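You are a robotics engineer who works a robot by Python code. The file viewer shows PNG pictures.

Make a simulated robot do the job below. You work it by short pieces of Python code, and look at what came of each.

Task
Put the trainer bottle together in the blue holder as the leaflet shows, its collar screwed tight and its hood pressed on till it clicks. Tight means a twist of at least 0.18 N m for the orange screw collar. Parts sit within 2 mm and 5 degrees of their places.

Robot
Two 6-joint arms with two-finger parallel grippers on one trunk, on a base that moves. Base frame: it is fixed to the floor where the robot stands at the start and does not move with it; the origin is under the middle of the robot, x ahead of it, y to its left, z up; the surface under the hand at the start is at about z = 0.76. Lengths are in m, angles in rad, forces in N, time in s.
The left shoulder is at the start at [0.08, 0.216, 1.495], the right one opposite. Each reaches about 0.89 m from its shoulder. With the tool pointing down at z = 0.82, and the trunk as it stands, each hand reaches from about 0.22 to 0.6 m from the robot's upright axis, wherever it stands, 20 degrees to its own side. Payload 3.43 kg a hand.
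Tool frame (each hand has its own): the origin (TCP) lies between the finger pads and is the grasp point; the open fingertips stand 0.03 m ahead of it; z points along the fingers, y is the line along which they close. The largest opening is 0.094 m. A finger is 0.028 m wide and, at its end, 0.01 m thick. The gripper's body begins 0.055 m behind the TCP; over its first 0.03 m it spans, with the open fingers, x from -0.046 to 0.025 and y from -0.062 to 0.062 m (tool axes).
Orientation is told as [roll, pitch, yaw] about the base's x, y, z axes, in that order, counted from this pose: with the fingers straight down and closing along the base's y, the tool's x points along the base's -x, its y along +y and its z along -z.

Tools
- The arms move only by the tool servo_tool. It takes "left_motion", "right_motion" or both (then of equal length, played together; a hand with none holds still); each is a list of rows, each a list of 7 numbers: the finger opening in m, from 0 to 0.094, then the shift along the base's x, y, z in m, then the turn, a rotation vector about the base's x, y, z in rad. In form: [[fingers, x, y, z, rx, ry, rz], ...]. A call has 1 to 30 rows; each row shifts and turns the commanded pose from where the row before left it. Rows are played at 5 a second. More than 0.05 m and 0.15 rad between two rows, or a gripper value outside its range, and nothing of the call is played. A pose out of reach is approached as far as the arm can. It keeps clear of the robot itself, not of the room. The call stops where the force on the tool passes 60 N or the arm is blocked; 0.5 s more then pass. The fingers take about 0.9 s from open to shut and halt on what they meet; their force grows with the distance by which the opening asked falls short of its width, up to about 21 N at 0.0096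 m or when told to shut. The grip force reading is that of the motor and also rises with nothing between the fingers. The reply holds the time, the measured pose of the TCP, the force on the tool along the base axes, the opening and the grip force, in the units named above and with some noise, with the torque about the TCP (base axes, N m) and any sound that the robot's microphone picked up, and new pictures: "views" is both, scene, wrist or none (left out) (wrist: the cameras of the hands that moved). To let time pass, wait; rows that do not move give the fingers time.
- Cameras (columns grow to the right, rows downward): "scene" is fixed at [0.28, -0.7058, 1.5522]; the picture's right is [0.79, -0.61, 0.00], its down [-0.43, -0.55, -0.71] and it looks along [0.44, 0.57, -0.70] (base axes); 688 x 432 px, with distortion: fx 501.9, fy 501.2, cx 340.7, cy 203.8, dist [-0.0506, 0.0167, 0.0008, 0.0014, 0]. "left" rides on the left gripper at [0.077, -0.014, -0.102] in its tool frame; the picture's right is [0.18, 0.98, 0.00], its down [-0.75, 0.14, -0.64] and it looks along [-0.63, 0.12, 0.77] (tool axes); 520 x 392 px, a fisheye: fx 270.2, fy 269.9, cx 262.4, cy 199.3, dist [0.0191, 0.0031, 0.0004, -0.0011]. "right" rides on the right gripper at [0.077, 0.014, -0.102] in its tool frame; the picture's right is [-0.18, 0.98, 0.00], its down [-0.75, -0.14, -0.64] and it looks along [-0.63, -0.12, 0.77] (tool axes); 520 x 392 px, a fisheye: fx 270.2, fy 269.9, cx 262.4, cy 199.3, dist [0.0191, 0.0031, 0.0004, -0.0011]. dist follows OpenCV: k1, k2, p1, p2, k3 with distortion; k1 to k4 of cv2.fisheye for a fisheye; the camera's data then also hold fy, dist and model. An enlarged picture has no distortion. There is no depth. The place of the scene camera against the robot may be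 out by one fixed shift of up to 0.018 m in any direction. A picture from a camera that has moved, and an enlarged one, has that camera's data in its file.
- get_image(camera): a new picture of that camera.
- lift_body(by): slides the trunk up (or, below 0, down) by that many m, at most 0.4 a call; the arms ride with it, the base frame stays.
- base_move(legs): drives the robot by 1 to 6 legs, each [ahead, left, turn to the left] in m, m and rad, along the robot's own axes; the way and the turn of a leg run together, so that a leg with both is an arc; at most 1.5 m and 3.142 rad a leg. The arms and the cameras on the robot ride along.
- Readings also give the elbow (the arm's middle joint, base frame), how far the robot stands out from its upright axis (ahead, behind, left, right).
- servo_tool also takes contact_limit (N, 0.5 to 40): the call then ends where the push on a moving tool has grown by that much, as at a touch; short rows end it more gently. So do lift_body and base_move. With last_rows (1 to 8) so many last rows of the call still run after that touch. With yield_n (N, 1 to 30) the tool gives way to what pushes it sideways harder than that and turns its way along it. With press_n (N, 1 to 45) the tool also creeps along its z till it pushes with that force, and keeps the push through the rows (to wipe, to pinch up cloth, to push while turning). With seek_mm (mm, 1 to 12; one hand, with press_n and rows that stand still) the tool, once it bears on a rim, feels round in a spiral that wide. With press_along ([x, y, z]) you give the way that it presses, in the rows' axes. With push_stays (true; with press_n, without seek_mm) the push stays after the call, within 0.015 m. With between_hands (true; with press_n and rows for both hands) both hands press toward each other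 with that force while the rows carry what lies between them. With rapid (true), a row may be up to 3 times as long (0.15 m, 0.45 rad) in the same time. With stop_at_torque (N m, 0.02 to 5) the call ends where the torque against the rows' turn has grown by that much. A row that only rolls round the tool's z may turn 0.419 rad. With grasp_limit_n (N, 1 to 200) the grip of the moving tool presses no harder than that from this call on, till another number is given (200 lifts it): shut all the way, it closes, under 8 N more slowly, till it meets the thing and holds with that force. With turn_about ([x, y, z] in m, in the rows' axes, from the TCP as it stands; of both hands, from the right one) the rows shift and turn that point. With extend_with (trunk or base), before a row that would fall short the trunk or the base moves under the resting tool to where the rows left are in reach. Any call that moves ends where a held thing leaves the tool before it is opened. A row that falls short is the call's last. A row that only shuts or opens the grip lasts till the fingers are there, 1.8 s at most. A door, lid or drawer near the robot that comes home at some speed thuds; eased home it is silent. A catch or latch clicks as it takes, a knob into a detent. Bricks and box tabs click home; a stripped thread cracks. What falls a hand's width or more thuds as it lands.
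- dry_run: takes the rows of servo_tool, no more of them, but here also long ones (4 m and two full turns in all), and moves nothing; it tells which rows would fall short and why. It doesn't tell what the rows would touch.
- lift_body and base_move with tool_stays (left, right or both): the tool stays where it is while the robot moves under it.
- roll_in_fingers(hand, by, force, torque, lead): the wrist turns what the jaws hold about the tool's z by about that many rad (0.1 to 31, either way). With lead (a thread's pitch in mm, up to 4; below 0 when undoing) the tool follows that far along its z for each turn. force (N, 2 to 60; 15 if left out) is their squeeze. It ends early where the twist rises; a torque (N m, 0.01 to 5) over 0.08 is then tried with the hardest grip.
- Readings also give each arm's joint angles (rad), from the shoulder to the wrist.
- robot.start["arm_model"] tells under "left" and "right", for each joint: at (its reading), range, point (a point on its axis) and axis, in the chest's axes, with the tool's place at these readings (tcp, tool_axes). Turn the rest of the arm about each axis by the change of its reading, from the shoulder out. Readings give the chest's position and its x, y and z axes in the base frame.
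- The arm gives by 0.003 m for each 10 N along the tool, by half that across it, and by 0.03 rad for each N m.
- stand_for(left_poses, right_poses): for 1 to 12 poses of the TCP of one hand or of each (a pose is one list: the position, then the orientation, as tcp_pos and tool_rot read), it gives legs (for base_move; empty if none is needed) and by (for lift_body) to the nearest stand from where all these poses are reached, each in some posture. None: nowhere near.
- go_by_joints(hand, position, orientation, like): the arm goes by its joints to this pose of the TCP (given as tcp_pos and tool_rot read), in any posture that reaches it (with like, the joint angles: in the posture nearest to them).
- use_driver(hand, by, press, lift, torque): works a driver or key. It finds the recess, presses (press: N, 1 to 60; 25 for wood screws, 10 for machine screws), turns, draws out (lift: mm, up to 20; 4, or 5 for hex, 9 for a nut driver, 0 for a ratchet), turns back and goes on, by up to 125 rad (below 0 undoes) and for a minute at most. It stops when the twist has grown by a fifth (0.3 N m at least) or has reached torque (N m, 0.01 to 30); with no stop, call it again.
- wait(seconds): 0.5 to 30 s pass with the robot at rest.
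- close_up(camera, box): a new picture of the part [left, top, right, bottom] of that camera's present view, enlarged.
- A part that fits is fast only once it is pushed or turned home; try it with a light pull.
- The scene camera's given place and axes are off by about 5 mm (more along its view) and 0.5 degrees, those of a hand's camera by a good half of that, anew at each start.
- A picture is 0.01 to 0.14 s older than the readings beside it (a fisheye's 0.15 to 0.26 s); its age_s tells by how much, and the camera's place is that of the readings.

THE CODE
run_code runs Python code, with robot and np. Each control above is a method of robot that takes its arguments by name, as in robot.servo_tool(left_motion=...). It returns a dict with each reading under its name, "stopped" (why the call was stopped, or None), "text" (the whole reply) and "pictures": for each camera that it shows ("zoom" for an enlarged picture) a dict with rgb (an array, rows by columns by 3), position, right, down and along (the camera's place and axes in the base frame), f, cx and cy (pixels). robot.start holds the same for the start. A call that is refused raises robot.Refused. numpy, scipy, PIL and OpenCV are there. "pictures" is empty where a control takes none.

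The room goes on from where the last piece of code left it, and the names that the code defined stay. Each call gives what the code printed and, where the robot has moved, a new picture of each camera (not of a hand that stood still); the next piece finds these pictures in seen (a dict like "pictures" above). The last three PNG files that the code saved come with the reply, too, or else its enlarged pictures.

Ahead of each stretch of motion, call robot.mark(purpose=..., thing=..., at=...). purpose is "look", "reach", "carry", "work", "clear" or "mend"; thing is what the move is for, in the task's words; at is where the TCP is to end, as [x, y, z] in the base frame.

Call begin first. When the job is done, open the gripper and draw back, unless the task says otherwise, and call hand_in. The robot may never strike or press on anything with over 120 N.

Request:
begin()

```text
The code runs in /workdir/runs/start0.
t: 0.0
left_tcp_pos: [0.5307, 0.0314, 1.0705]
left_tool_rot: [0.0, -0.001, -0.001]
left_contact_force: [-0.3, -0.2, -0.4]
left_moment: [0.0, -0.02, 0.0]
left_opening: 0.094
left_grasp_force: 0.0
left_joint angles: [-0.389, 0.422, 0.0, 1.573, 0.0, -1.995, 0.389]
left_elbow: [0.2499, 0.1468, 1.1794]
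right_tcp_pos: [0.4743, -0.4024, 1.0301]
right_tool_rot: [-0.001, -0.001, -0.001]
right_contact_force: [-0.5, 0.4, 1.1]
right_moment: [-0.05, -0.03, -0.02]
right_opening: 0.094
right_grasp_force: 0.0
right_joint angles: [0.445, 0.257, 0.0, 1.689, 0.0, -1.946, -0.445]
right_elbow: [0.195, -0.2704, 1.1532]
trunk travel left (down, up): [-0.826, 0.014]
robot x, y, heading: [-0.0008, -0.0012, -0.001]
stands out: [0.582, 0.332, 0.307, 0.465]
chest position: [0.0006, 0.0001, 1.4949]
chest axes: [[1.0, 0.0, -0.0002], [0.0, 1.0, 0.0001], [0.0002, -0.0001, 1.0]]
at 0 s; pictures: scene, right, left
```

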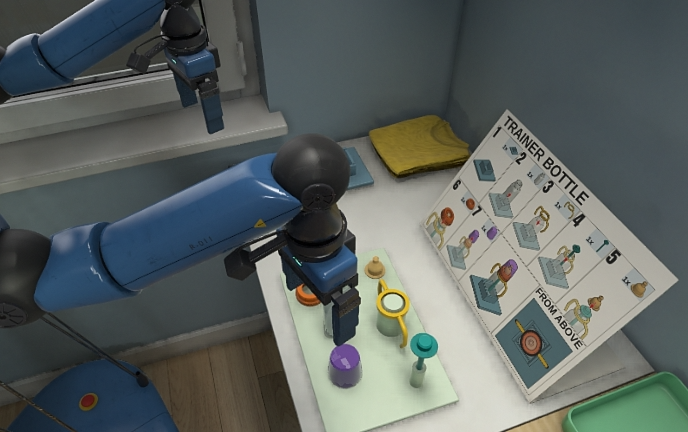

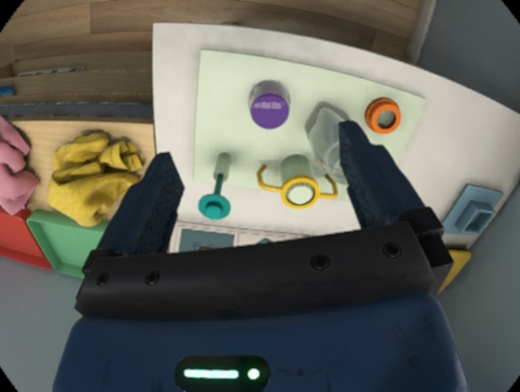

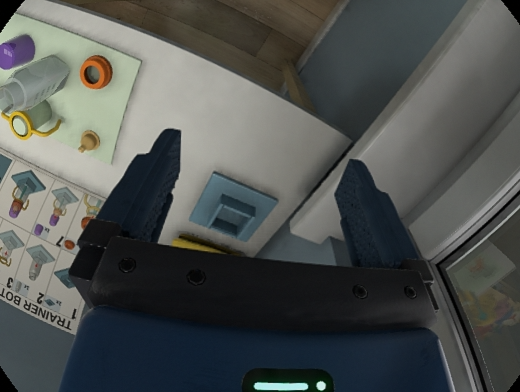

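```python
from PIL import Image
import cv2, json
def save(p,name):
    Image.fromarray(p['rgb']).save(name)
r=robot.close_up(camera='scene',box=[410,100,688,410]); print(r['text']); z=r['pictures']['zoom']; save(z,'a.png'); print(z['rgb'].shape, {k:v for k,v in z.items() if k!='rgb'})
r=robot.close_up(camera='scene',box=[465,120,585,250]); save(r['pictures']['zoom'],'b.png')
r=robot.close_up(camera='scene',box=[530,210,670,350]); save(r['pictures']['zoom'],'c.png')
print(robot.start.keys())
print(robot.start['arm_model'])
for k,p in robot.start['pictures'].items(): print(k,{a:b for a,b in p.items() if a!='rgb'})
```

```text
1.36 times; it has an f, cx and cy of its own
(433, 688, 3) {'position': array([ 0.28  , -0.7058,  1.5522]), 'right': array([ 0.7904, -0.6126,  0.    ]), 'down': array([-0.4283, -0.5527, -0.7149]), 'along': array([ 0.4379,  0.5651, -0.6992]), 'f': 684.3, 'cx': 174.0, 'cy': 145.0, 'age_s': 0.09}
dict_keys(['stopped', 'text', 't', 'left_tcp_pos', 'left_tool_rot', 'left_contact_force', 'left_moment', 'left_opening', 'left_grasp_force', 'left_joint angles', 'left_elbow', 'right_tcp_pos', 'right_tool_rot', 'right_contact_force', 'right_moment', 'right_opening', 'right_grasp_force', 'right_joint angles', 'right_elbow', 'trunk travel left (down, up)', 'robot x, y, heading', 'stands out', 'chest position', 'chest axes', 'pictures', 'arm_model'])
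{'left': {'at': [-0.38851, 0.42237, 0.0, 1.57254, 0.0, -1.99491, 0.38851], 'range': [[-1.8675, 1.8675], [-1.15192, 2.16421], [0.0, 0.0], [0.03491, 2.56563], [-2.86234, 2.86234], [-2.00713, 2.00713], [-3.00197, 3.00197]], 'point': [[0.0796, 0.2158, 0.1021], [0.0796, 0.2158, 0.0002], [0.1209, 0.1989, -0.099], [0.2485, 0.1467, -0.3152], [0.3483, 0.1058, -0.307], [0.5304, 0.0313, -0.2181], [0.5304, 0.0313, -0.2881]], 'axis': [[-0.0002, 0.0001, 1.0], [-0.3788, -0.9255, 0.0], [0.0, 0.0, 0.0], [-0.3788, -0.9255, 0.0], [-0.8434, 0.3452, -0.4118], [-0.3788, -0.9255, 0.0], [-0.0003, 0.0001, 1.0]], 'slides': [False, False, False, False, False, False, False], 'tcp': [0.5304, 0.0313, -0.4231], 'tool_axes': [[-1.0, 0.0, -0.0003], [0.0, 1.0, -0.0001], [0.0003, -0.0001, -1.0]]}, 'right': {'at': [0.44436, 0.25621, 0.0, 1.69, 0.0, -1.94622, -0.44436], 'range': [[-1.8675, 1.8675], [-1.15192, 2.16421], [0.0, 0.0], [0.03491, 2.56563], [-2.86234, 2.86234], [-2.00713, 2.00713], [-3.00197, 3.00197]], 'point': [[0.0796, -0.2155, 0.1021], [0.0796, -0.2155, 0.0002], [0.1046, -0.2274, -0.1049], [0.195, -0.2704, -0.3409], [0.2926, -0.3169, -0.3381], [0.474, -0.4032, -0.2589], [0.474, -0.4032, -0.3289]], 'axis': [[0.0002, -0.0001, -1.0], [-0.4298, -0.9029, 0.0], [0.0, 0.0, 0.0], [-0.4298, -0.9029, 0.0], [0.8399, -0.3998, 0.3669], [-0.4298, -0.9029, 0.0], [0.0002, -0.0002, -1.0]], 'slides': [False, False, False, False, False, False, False], 'tcp': [0.474, -0.4033, -0.4639], 'tool_axes': [[-1.0, 0.0, -0.0002], [0.0, 1.0, -0.0002], [0.0002, -0.0002, -1.0]]}}
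scene {'position': array([ 0.28  , -0.7058,  1.5522]), 'right': array([ 0.7904, -0.6126,  0.    ]), 'down': array([-0.4283, -0.5527, -0.7149]), 'along': array([ 0.4379,  0.5651, -0.6992]), 'f': 501.9, 'cx': 340.7, 'cy': 203.8, 'fy': 501.2, 'dist': array([-0.0506,  0.0167,  0.0008,  0.0014,  0.    ]), 'model': 'radial', 'age_s': 0.09}
right {'position': array([ 0.3985, -0.3888,  1.1319]), 'right': array([ 1.823e-01,  9.832e-01, -2.000e-04]), 'down': array([ 0.7535, -0.1396,  0.6425]), 'along': array([ 0.6317, -0.1174, -0.7663]), 'f': 270.2, 'cx': 262.4, 'cy': 199.3, 'fy': 269.9, 'dist': array([ 0.0191,  0.0031,  0.0004, -0.0011]), 'model': 'fisheye', 'age_s': 0.203}
left {'position': array([0.4537, 0.0167, 1.1714]), 'right': array([-1.840e-01,  9.829e-01,  5.000e-04]), 'down': array([0.7539, 0.1408, 0.6418]), 'along': array([ 0.6307,  0.1185, -0.7669]), 'f': 270.2, 'cx': 262.4, 'cy': 199.3, 'fy': 269.9, 'dist': array([ 0.0191,  0.0031,  0.0004, -0.0011]), 'model': 'fisheye', 'age_s': 0.222}
at 0 s; pictures: a.png, b.png, c.png
```

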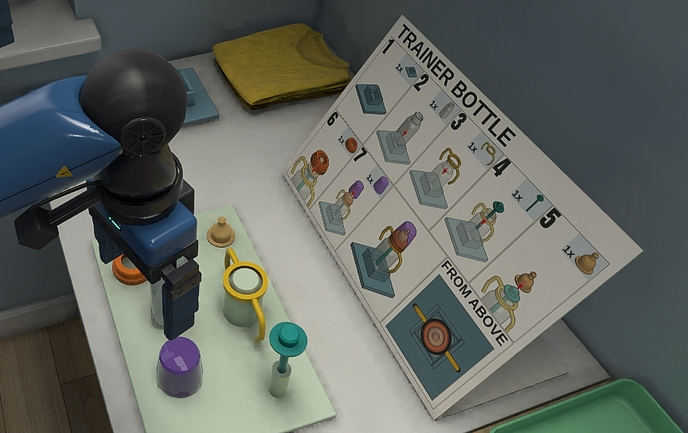

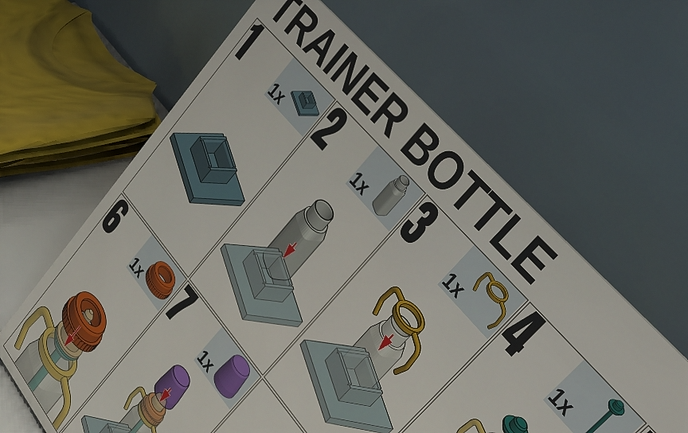

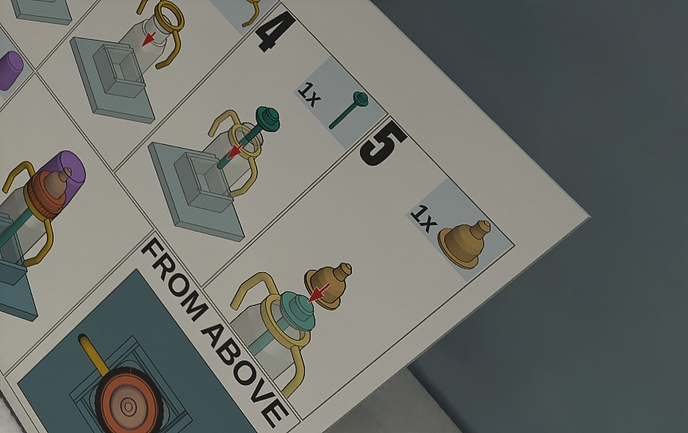

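```python
def Rcam(p): return np.array([p['right'],p['down'],p['along']],float)
def project(p,P):
    P=np.asarray(P,float); sh=P.shape[:-1]
    X=(P.reshape(-1,3)-np.array(p['position']))@Rcam(p).T
    fx=p['f']; fy=p.get('fy',fx); m=p.get('model',None)
    if m=='fisheye':
        r=np.hypot(X[:,0],X[:,1]); th=np.arctan2(r,X[:,2]); k=p['dist']
        td=th*(1+k[0]*th**2+k[1]*th**4+k[2]*th**6+k[3]*th**8)
        s=td/np.maximum(r,1e-12); x=X[:,0]*s; y=X[:,1]*s
    else:
        x=X[:,0]/X[:,2]; y=X[:,1]/X[:,2]
        if m=='radial':
            k1,k2,p1,p2,k3=p['dist']; r2=x*x+y*y; g=1+k1*r2+k2*r2**2+k3*r2**3
            x,y=x*g+2*p1*x*y+p2*(r2+2*x*x), y*g+p1*(r2+2*y*y)+2*p2*x*y
    return np.stack([fx*x+p['cx'],fy*y+p['cy']],-1).reshape(sh+(2,))
def ray(p,u,v):
    fx=p['f']; fy=p.get('fy',fx); m=p.get('model',None)
    x=(u-p['cx'])/fx; y=(v-p['cy'])/fy
    if m=='fisheye':
        td=np.hypot(x,y); th=td; k=p['dist']
        for i in range(20): th=td/(1+k[0]*th**2+k[1]*th**4+k[2]*th**6+k[3]*th**8)
        d=np.array([np.sin(th)*x/max(td,1e-12),np.sin(th)*y/max(td,1e-12),np.cos(th)])
    else:
        if m=='radial':
            k1,k2,p1,p2,k3=p['dist']; x0,y0=x,y
            for i in range(20):
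                r2=x*x+y*y; g=1+k1*r2+k2*r2**2+k3*r2**3
                x,y=(x0-2*p1*x*y-p2*(r2+2*x*x))/g,(y0-p1*(r2+2*y*y)-2*p2*x*y)/g
        d=np.array([x,y,1.0])
    d=d@Rcam(p); return np.array(p['position'],float),d/np.linalg.norm(d)
def onz(p,u,v,z):
    o,d=ray(p,u,v); return o+d*(z-o[2])/d[2]
def tri(*obs):
    A=np.zeros((3,3)); b=np.zeros(3); rs=[ray(*o) for o in obs]
    for o,d in rs:
        M=np.eye(3)-np.outer(d,d); A+=M; b+=M@o
    P=np.linalg.solve(A,b)
    return P,[float(np.linalg.norm(np.cross(P-o,d))) for o,d in rs]
def zoom(cam,box,name=None):
    z=robot.close_up(camera=cam,box=[int(round(b)) for b in box])['pictures']['zoom']
    if name: save(z,name)
    return z
np.set_printoptions(precision=4,suppress=True,linewidth=160)
S0=robot.start['pictures']['scene']; L0=robot.start['pictures']['left']; R0=robot.start['pictures']['right']
# leaflet corners in scene
cs=[(506,110),(678,279),(529,402),(419,226)]
ds=[ray(S0,*c)[1] for c in cs]
Rs=Rcam(S0)
n=[ (Rs@d)[:2]/(Rs@d)[2] for d in ds]
W,H=1800,1260
Hm=cv2.getPerspectiveTransform(np.float32([[0,0],[W,0],[W,H],[0,H]]),np.float32(n))
uu,vv=np.meshgrid(np.arange(W),np.arange(H))
q=np.stack([uu,vv,np.ones_like(uu)],-1)@Hm.T
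q=q/q[...,2:]
Pw=q@Rs+S0['position']
acc=np.zeros((H,W,3)); wt=np.zeros((H,W))
for x in range(410,660,60):
    for y in range(100,390,45):
        z=zoom('scene',[x,y,min(x+114,688),min(y+72,432)])
        uv=project(z,Pw).astype(np.float32)
        im=cv2.remap(z['rgb'],uv[...,0],uv[...,1],cv2.INTER_CUBIC)
        h,w=z['rgb'].shape[:2]
        m=((uv[...,0]>3)&(uv[...,0]<w-4)&(uv[...,1]>3)&(uv[...,1]<h-4))*1.0
        acc+=im*m[...,None]; wt+=m
leaf=np.clip(acc/np.maximum(wt,1)[...,None]*1.5,0,255).astype(np.uint8)
Image.fromarray(leaf).save('leaf.png')
```

```text
at 0 s; pictures: leaf.png
```

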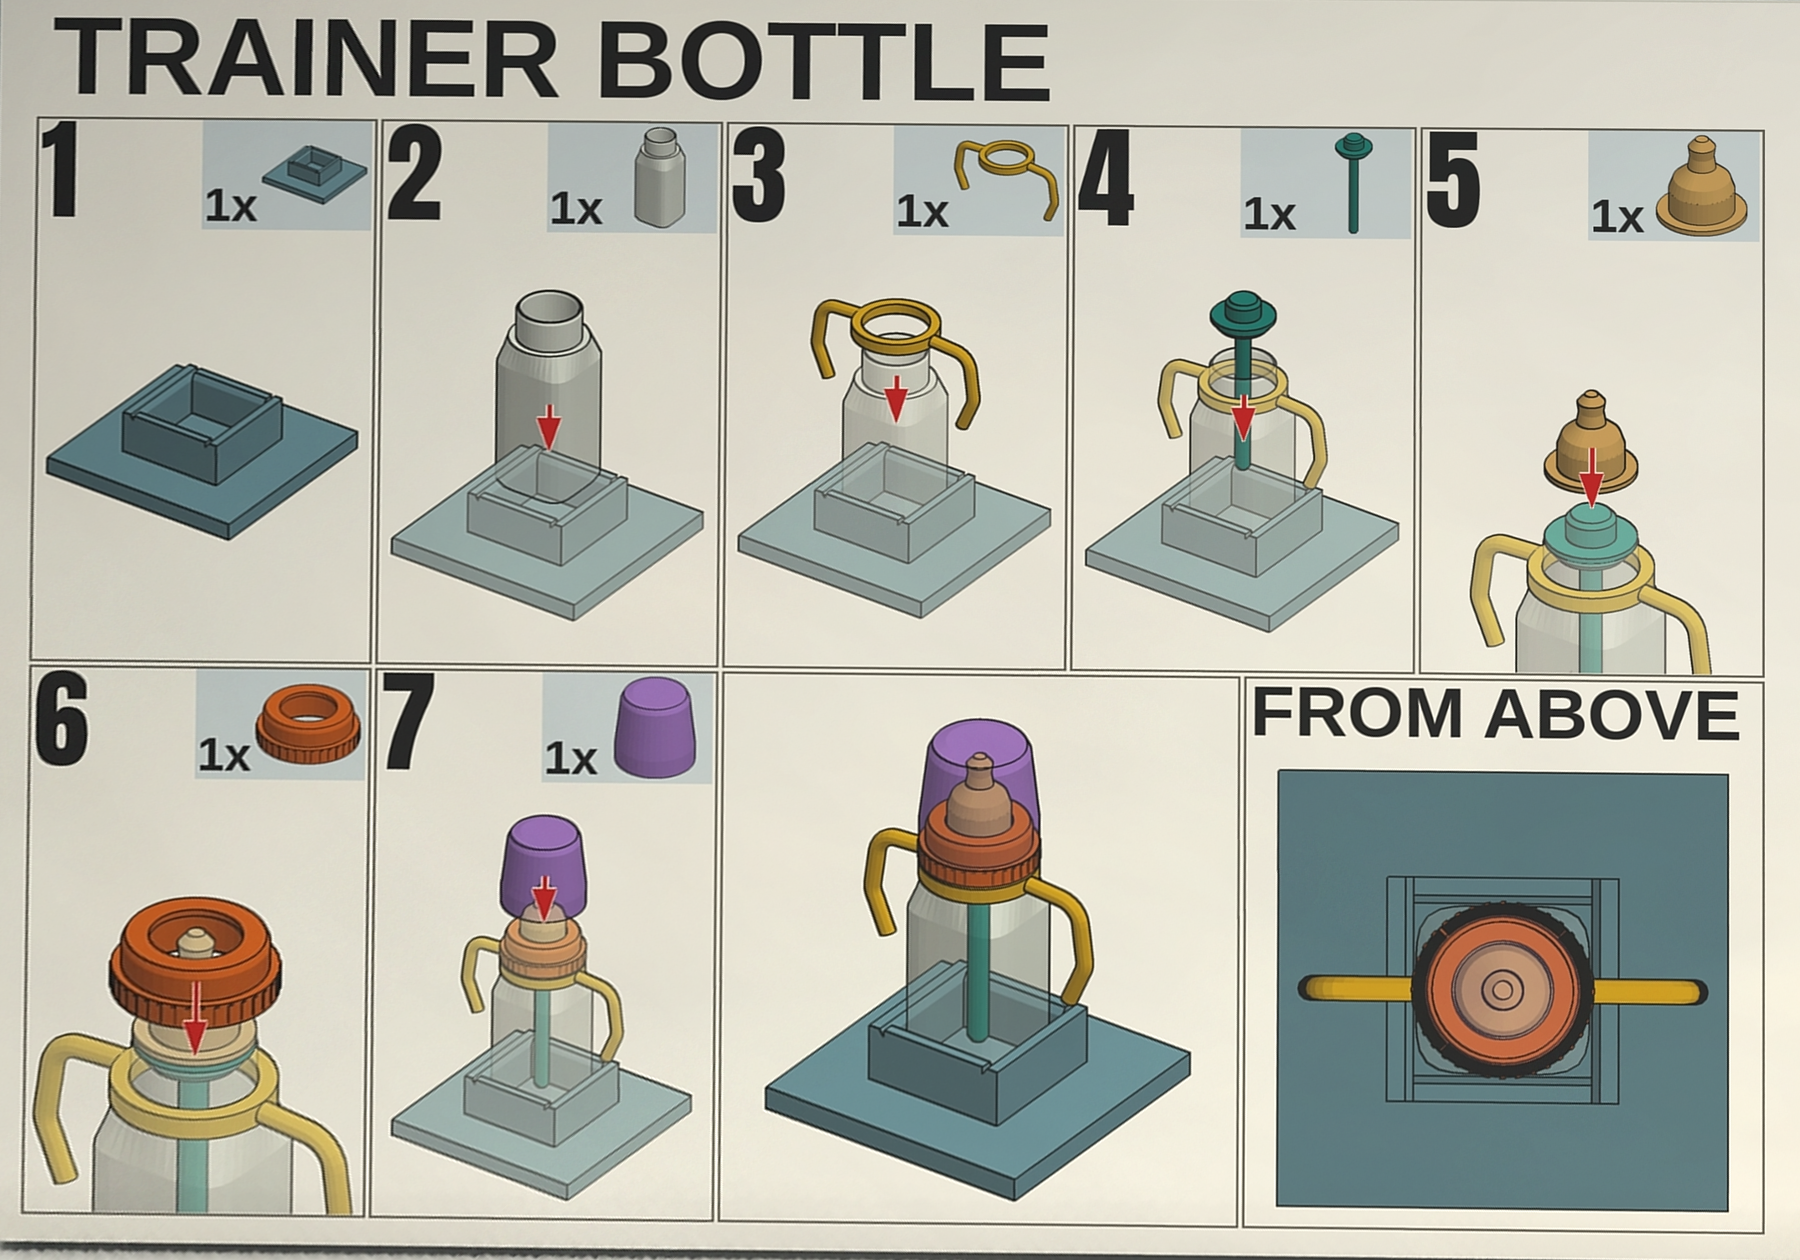

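```python
Zs1=zoom('scene',[270,240,470,410],'a.png')
Zr1=zoom('right',[180,60,420,240],'b.png')
Zl1=zoom('left',[0,20,150,170],'c.png')
for z in (Zs1,Zr1,Zl1): print(z['rgb'].shape,{k:v for k,v in z.items() if k!='rgb'})
```

```text
(433, 688, 3) {'position': array([ 0.28  , -0.7058,  1.5522]), 'right': array([ 0.7904, -0.6126,  0.    ]), 'down': array([-0.4283, -0.5527, -0.7149]), 'along': array([ 0.4379,  0.5651, -0.6992]), 'f': 1262.6, 'cx': 269.8, 'cy': -91.4, 'age_s': 0.09}
(520, 520, 3) {'position': array([ 0.3985, -0.3888,  1.1319]), 'right': array([ 0.1823,  0.9832, -0.0002]), 'down': array([ 0.7535, -0.1396,  0.6425]), 'along': array([ 0.6317, -0.1174, -0.7663]), 'f': 486.2, 'cx': 167.2, 'cy': 374.2, 'age_s': 0.203}
(520, 520, 3) {'position': array([0.4537, 0.0167, 1.1714]), 'right': array([-0.184 ,  0.9829,  0.0005]), 'down': array([0.7539, 0.1408, 0.6418]), 'along': array([ 0.6307,  0.1185, -0.7669]), 'f': 256.2, 'cx': 549.3, 'cy': 549.3, 'age_s': 0.222}
at 0 s; pictures: a.png, b.png, c.png
```

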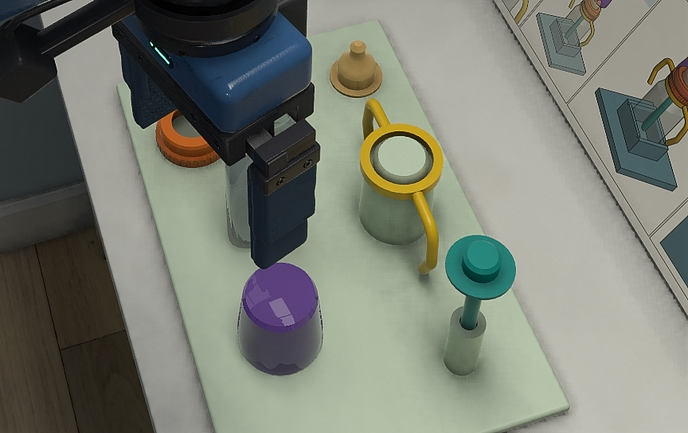

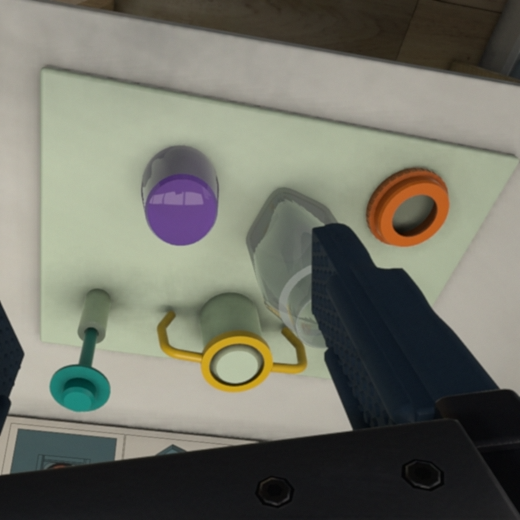

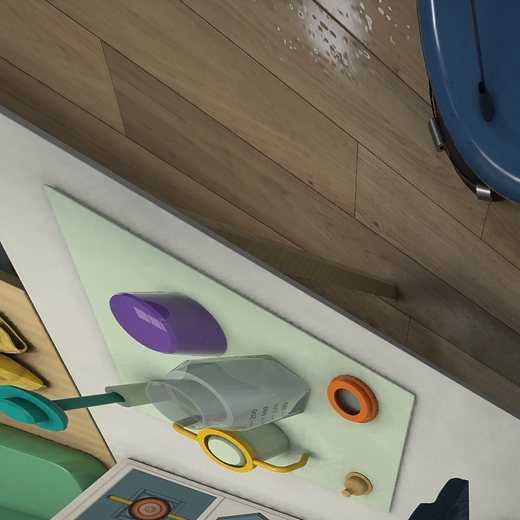

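```python
Zs2=zoom('scene',[310,130,410,202],'a.png')
Zr2=zoom('right',[425,170,520,250],'b.png')
Zl2=zoom('left',[180,160,290,250],'c.png')
for z in (Zs2,Zr2,Zl2): print(z['rgb'].shape,{k:v for k,v in z.items() if k!='rgb'})
```

```text
(433, 688, 3) {'position': array([ 0.28  , -0.7058,  1.5522]), 'right': array([ 0.7904, -0.6126,  0.    ]), 'down': array([-0.4283, -0.5527, -0.7149]), 'along': array([ 0.4379,  0.5651, -0.6992]), 'f': 3010.1, 'cx': 228.0, 'cy': 444.1, 'age_s': 0.09}
(520, 520, 3) {'position': array([ 0.3985, -0.3888,  1.1319]), 'right': array([ 0.1823,  0.9832, -0.0002]), 'down': array([ 0.7535, -0.1396,  0.6425]), 'along': array([ 0.6317, -0.1174, -0.7663]), 'f': 742.6, 'cx': -505.6, 'cy': 216.3, 'age_s': 0.203}
(520, 520, 3) {'position': array([0.4537, 0.0167, 1.1714]), 'right': array([-0.184 ,  0.9829,  0.0005]), 'down': array([0.7539, 0.1408, 0.6418]), 'along': array([ 0.6307,  0.1185, -0.7669]), 'f': 1234.0, 'cx': 392.1, 'cy': 232.2, 'age_s': 0.222}
at 0 s; pictures: a.png, b.png, c.png
```

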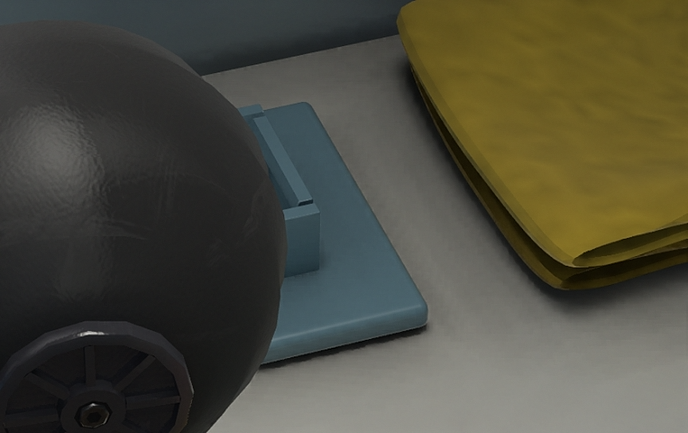

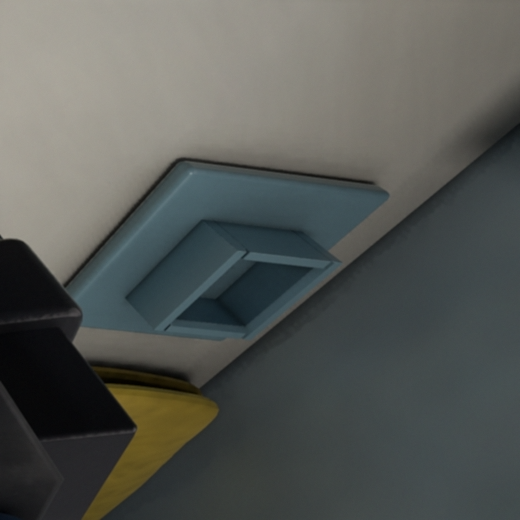

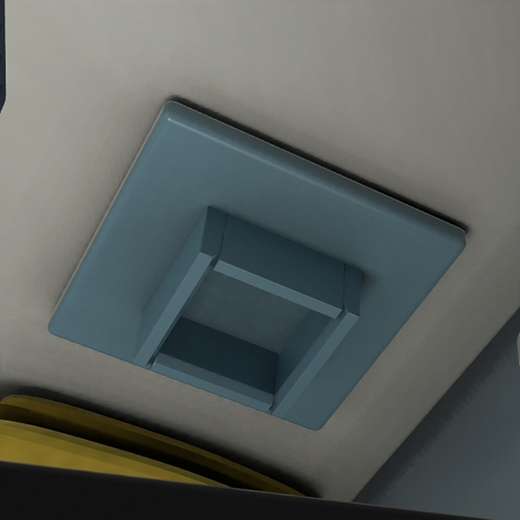

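```python
print('hood top',tri((Zs1,281,297),(Zr1,181,209),(Zl1,143,323)))
print('ring post top',tri((Zs1,401,157),(Zr1,237,365),(Zl1,226,451)))
print('straw top',tri((Zs1,482,254),(Zr1,78,399),(Zl1,10,408)))
print('collar top',tri((Zr1,413,214),(Zl1,348,401)))
print('teat top',tri((Zs1,358,44),(Zl1,345,494)))
print('mat corner near-right',tri((Zr1,43,69),(Zl1,46,186)))
print('mat corner near-left',tri((Zr1,517,159),(Zl1,414,396),(Zs1,117,86)))
print('mat far-left',tri((Zl1,389,512),(Zs1,378,19)))
print('mat far-right',tri((Zr1,43,340),(Zs1,569,406)))
print('holder near right',tri((Zr2,190,168),(Zl2,168,112)))
print('holder near left',tri((Zr2,391,195),(Zl2,468,243)))
print('holder far right',tri((Zs2,428,311),(Zl2,47,333)))
print('holder far left',tri((Zs2,308,101),(Zl2,320,432)))
print('wall base near right',tri((Zr2,203,220),(Zl2,208,205)))
print('wall top near left',tri((Zr2,340,262),(Zl2,359,316)))
print('wall top far right',tri((Zr2,157,329),(Zl2,135,360),(Zs2,320,210)))
```

```text
hood top (array([ 0.5234, -0.3988,  0.8195]), [0.006452386152889682, 0.005110584868435687, 0.0025693943907650323])
ring post top (array([ 0.6465, -0.3752,  0.8357]), [0.005689427707182279, 0.004213129214479733, 0.002563186370909226])
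straw top (array([ 0.6044, -0.4826,  0.8985]), [0.006898034028234667, 0.004438689929304315, 0.003947273165935024])
collar top (array([ 0.5698, -0.2358,  0.7802]), [0.0002865169362068905, 0.0002865169362069487])
teat top (array([ 0.7044, -0.2633,  0.8084]), [0.0036806120547153176, 0.0036806120547157707])
mat corner near-right (array([ 0.4345, -0.4786,  0.7583]), [0.00022780684699825356, 0.0002278068469982913])
mat corner near-left (array([ 0.5533, -0.1557,  0.7627]), [0.004600412842818528, 0.0013163021334885374, 0.005591962891398903])
mat far-left (array([ 0.7587, -0.2281,  0.7656]), [0.004103684886491347, 0.004103684886491629])
mat far-right (array([ 0.6378, -0.5468,  0.7741]), [0.0040474094802880126, 0.004047409480287956])
holder near right (array([ 0.7421, -0.0192,  0.7647]), [0.0009875892040153813, 0.0009875892040155099])
holder near left (array([0.7868, 0.1128, 0.7654]), [0.0005387830889091235, 0.0005387830889091333])
holder far right (array([ 0.8741, -0.0645,  0.7703]), [0.002050771315220444, 0.0020507713152204577])
holder far left (array([0.9216, 0.0685, 0.7681]), [0.0023429132977011097, 0.002342913297701047])
wall base near right (array([0.7833, 0.0007, 0.7696]), [0.0003685916322291273, 0.000368591632228986])
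wall top near left (array([0.8077, 0.0694, 0.7972]), [0.0009529751303716098, 0.0009529751303716141])
wall top far right (array([ 0.8538, -0.0203,  0.7994]), [0.002212211040612887, 0.002635595498572176, 0.004574352670362394])
at 0 s; pictures: none, as the robot has not moved
```

```python
def ortho(p,z,xr,yr,res,grid=0.1,gain=1.3):
    xs=np.arange(xr[1],xr[0],-res); ys=np.arange(yr[1],yr[0],-res)
    Y,X=np.meshgrid(ys,xs); P=np.stack([X,Y,np.full_like(X,z)],-1)
    uv=project(p,P).astype(np.float32)
    im=cv2.remap(p['rgb'],uv[...,0],uv[...,1],cv2.INTER_CUBIC)
    im=np.clip(im*gain,0,255).astype(np.uint8)
    if grid:
        for g in np.arange(np.ceil(xr[0]/grid)*grid,xr[1],grid):
            r=int(round((xr[1]-g)/res)); cv2.line(im,(0,r),(im.shape[1],r),(255,255,0),1); cv2.putText(im,'%.2f'%g,(2,r-2),0,0.4,(255,0,0),1)
        for g in np.arange(np.ceil(yr[0]/grid)*grid,yr[1],grid):
            c=int(round((yr[1]-g)/res)); cv2.line(im,(c,0),(c,im.shape[0]),(255,255,0),1); cv2.putText(im,'%.2f'%g,(c+2,12),0,0.4,(255,0,0),1)
    return im
Image.fromarray(ortho(S0,0.76,(0.1,1.3),(-0.8,0.6),0.0015)).save('a.png')
Image.fromarray(ortho(L0,0.76,(0.1,1.3),(-0.8,0.6),0.0015)).save('b.png')
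Image.fromarray(np.hstack([ortho(L0,0.0,(-0.4,1.2),(-0.9,0.9),0.003,0.2,2),ortho(S0,0.0,(-0.4,1.2),(-0.9,0.9),0.003,0.2,2),ortho(R0,0.0,(-0.4,1.2),(-0.9,0.9),0.003,0.2,2)])).save('c.png')
```

```text
at 0 s; pictures: a.png, b.png, c.png
```

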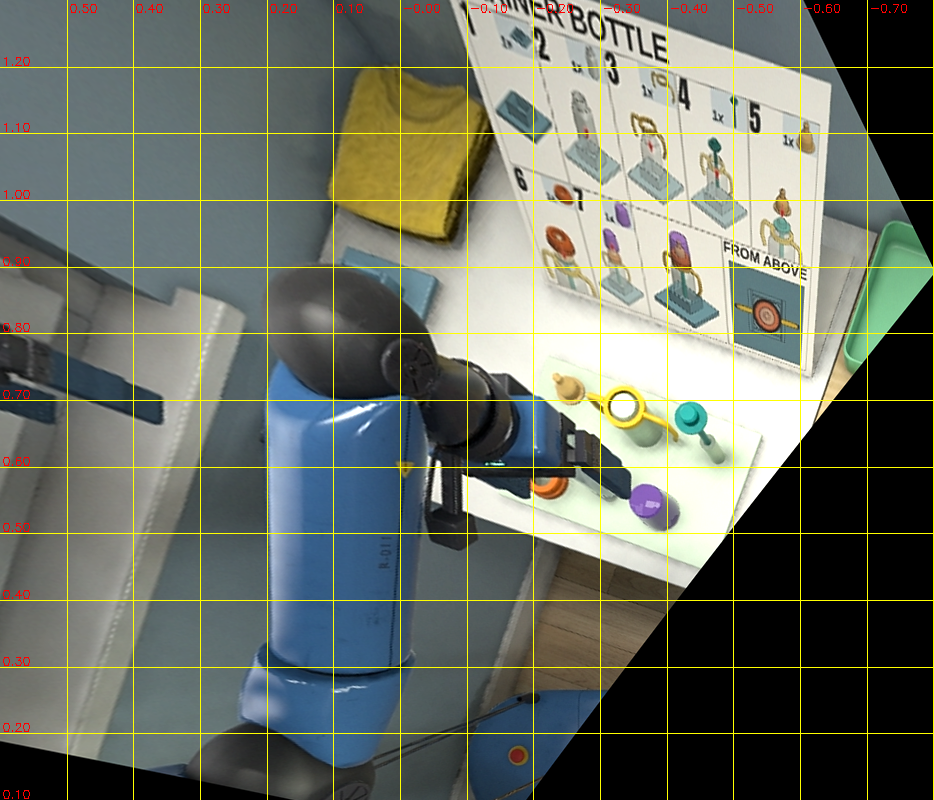

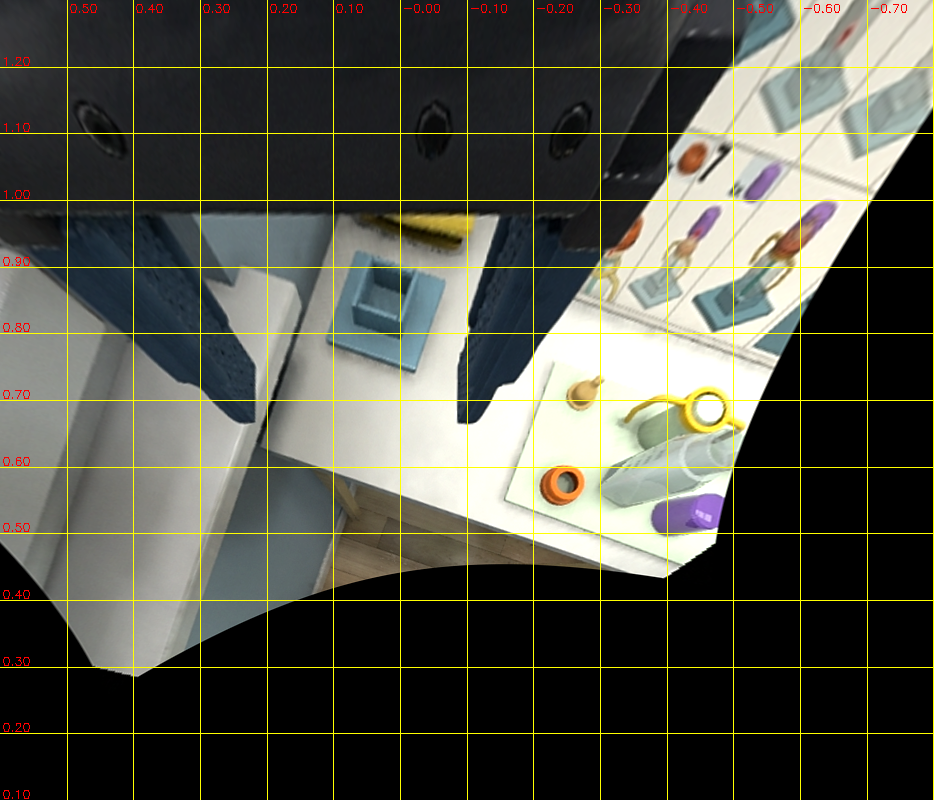

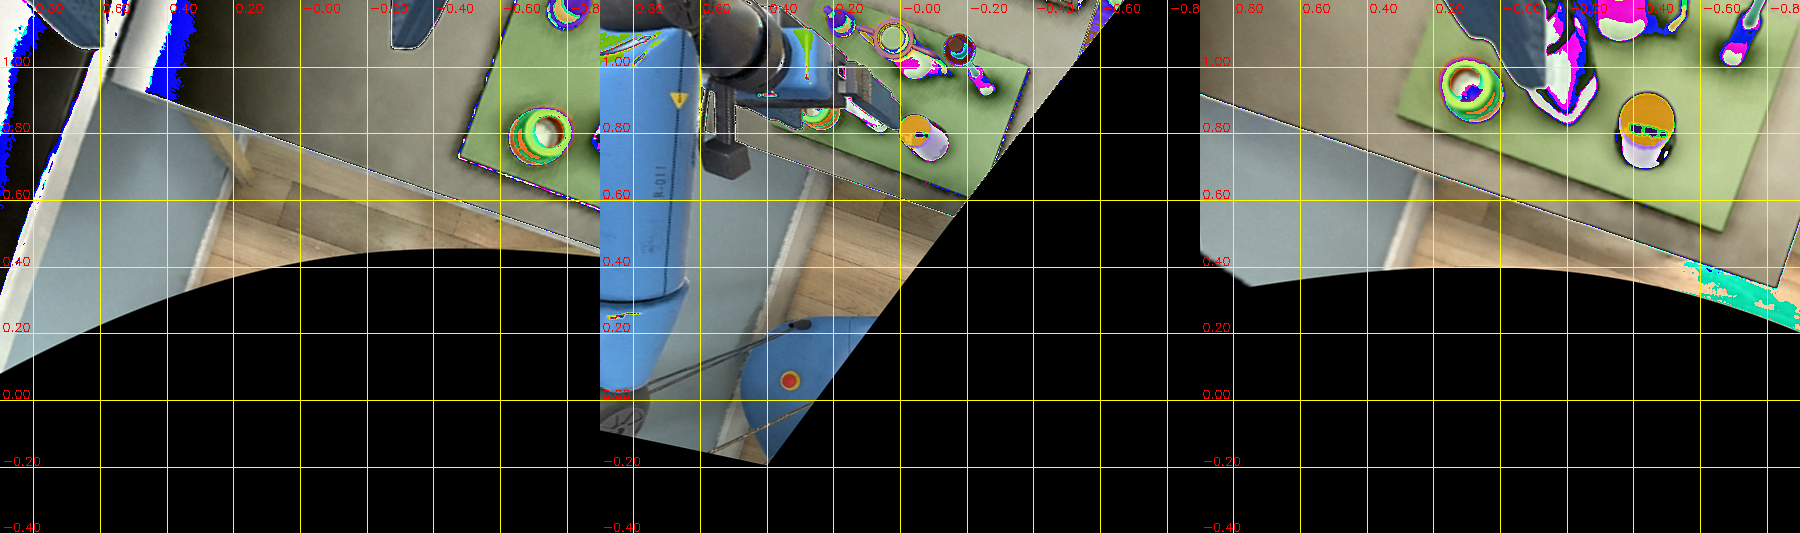

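```python
cur=dict(scene=S0,left=L0,right=R0)
def refresh(*cams):
    for c in cams or ('scene','left','right'):
        cur[c]=robot.get_image(camera=c)['pictures'][c]
def virt(z,P,half,size=600,up=(0,0,1)):
    o=np.array(z['position'],float); a=np.array(P,float)-o; D=np.linalg.norm(a); a/=D
    r=np.cross(a,up); r/=np.linalg.norm(r); d=np.cross(a,r)
    v=dict(position=o,right=r,down=d,along=a,f=size/2*D/half,cx=size/2-0.5,cy=size/2-0.5)
    uu,vv=np.meshgrid(np.arange(size),np.arange(size))
    Pw=o+a+((uu-v['cx'])/v['f'])[...,None]*r+((vv-v['cy'])/v['f'])[...,None]*d
    uv=project(z,Pw).astype(np.float32)
    v['rgb']=cv2.remap(z['rgb'],uv[...,0],uv[...,1],cv2.INTER_CUBIC)
    v['src']={k:x for k,x in z.items() if k!='rgb'}
    return v
def look(cam,P,half,size=600,up=(0,0,1)):
    p=cur[cam]; o=np.array(p['position']); a=np.array(P,float)-o; a/=np.linalg.norm(a)
    r=np.cross(a,up); r/=np.linalg.norm(r); d=np.cross(a,r)
    pts=[np.array(P)+half*(np.cos(t)*r+np.sin(t)*d) for t in np.linspace(0,2*np.pi,16)]
    uv=project(p,pts); h,w=p['rgb'].shape[:2]
    box=[max(0,uv[:,0].min()),max(0,uv[:,1].min()),min(w,uv[:,0].max()),min(h,uv[:,1].max())]
    z=zoom(cam,box); v=virt(z,P,half,size,up); v['cam']=cam
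    return v
def sheet(vs,name,cols=3,gain=1.25):
    ims=[np.clip((v['rgb'] if isinstance(v,dict) else v).astype(float)*gain,0,255).astype(np.uint8) for v in vs]
    while len(ims)%cols: ims.append(np.zeros_like(ims[0]))
    Image.fromarray(np.vstack([np.hstack(ims[i:i+cols]) for i in range(0,len(ims),cols)])).save(name)
V={}
parts=dict(bottle=([0.575,-0.325,0.83],0.08),ring=([0.646,-0.375,0.82],0.075),straw=([0.604,-0.4826,0.835],0.07),teat=([0.704,-0.263,0.785],0.04),collar=([0.57,-0.236,0.772],0.04),hood=([0.523,-0.399,0.79],0.05))
for n,(P,h) in parts.items():
    for c in ('scene','left','right'):
        V[n,c]=look(c,P,h)
sheet([V[n,c] for n in ('bottle','ring') for c in ('scene','left','right')],'a.png')
sheet([V[n,c] for n in ('straw','teat') for c in ('scene','left','right')],'b.png')
sheet([V[n,c] for n in ('collar','hood') for c in ('scene','left','right')],'c.png')
```

```text
at 0 s; pictures: a.png, b.png, c.png
```

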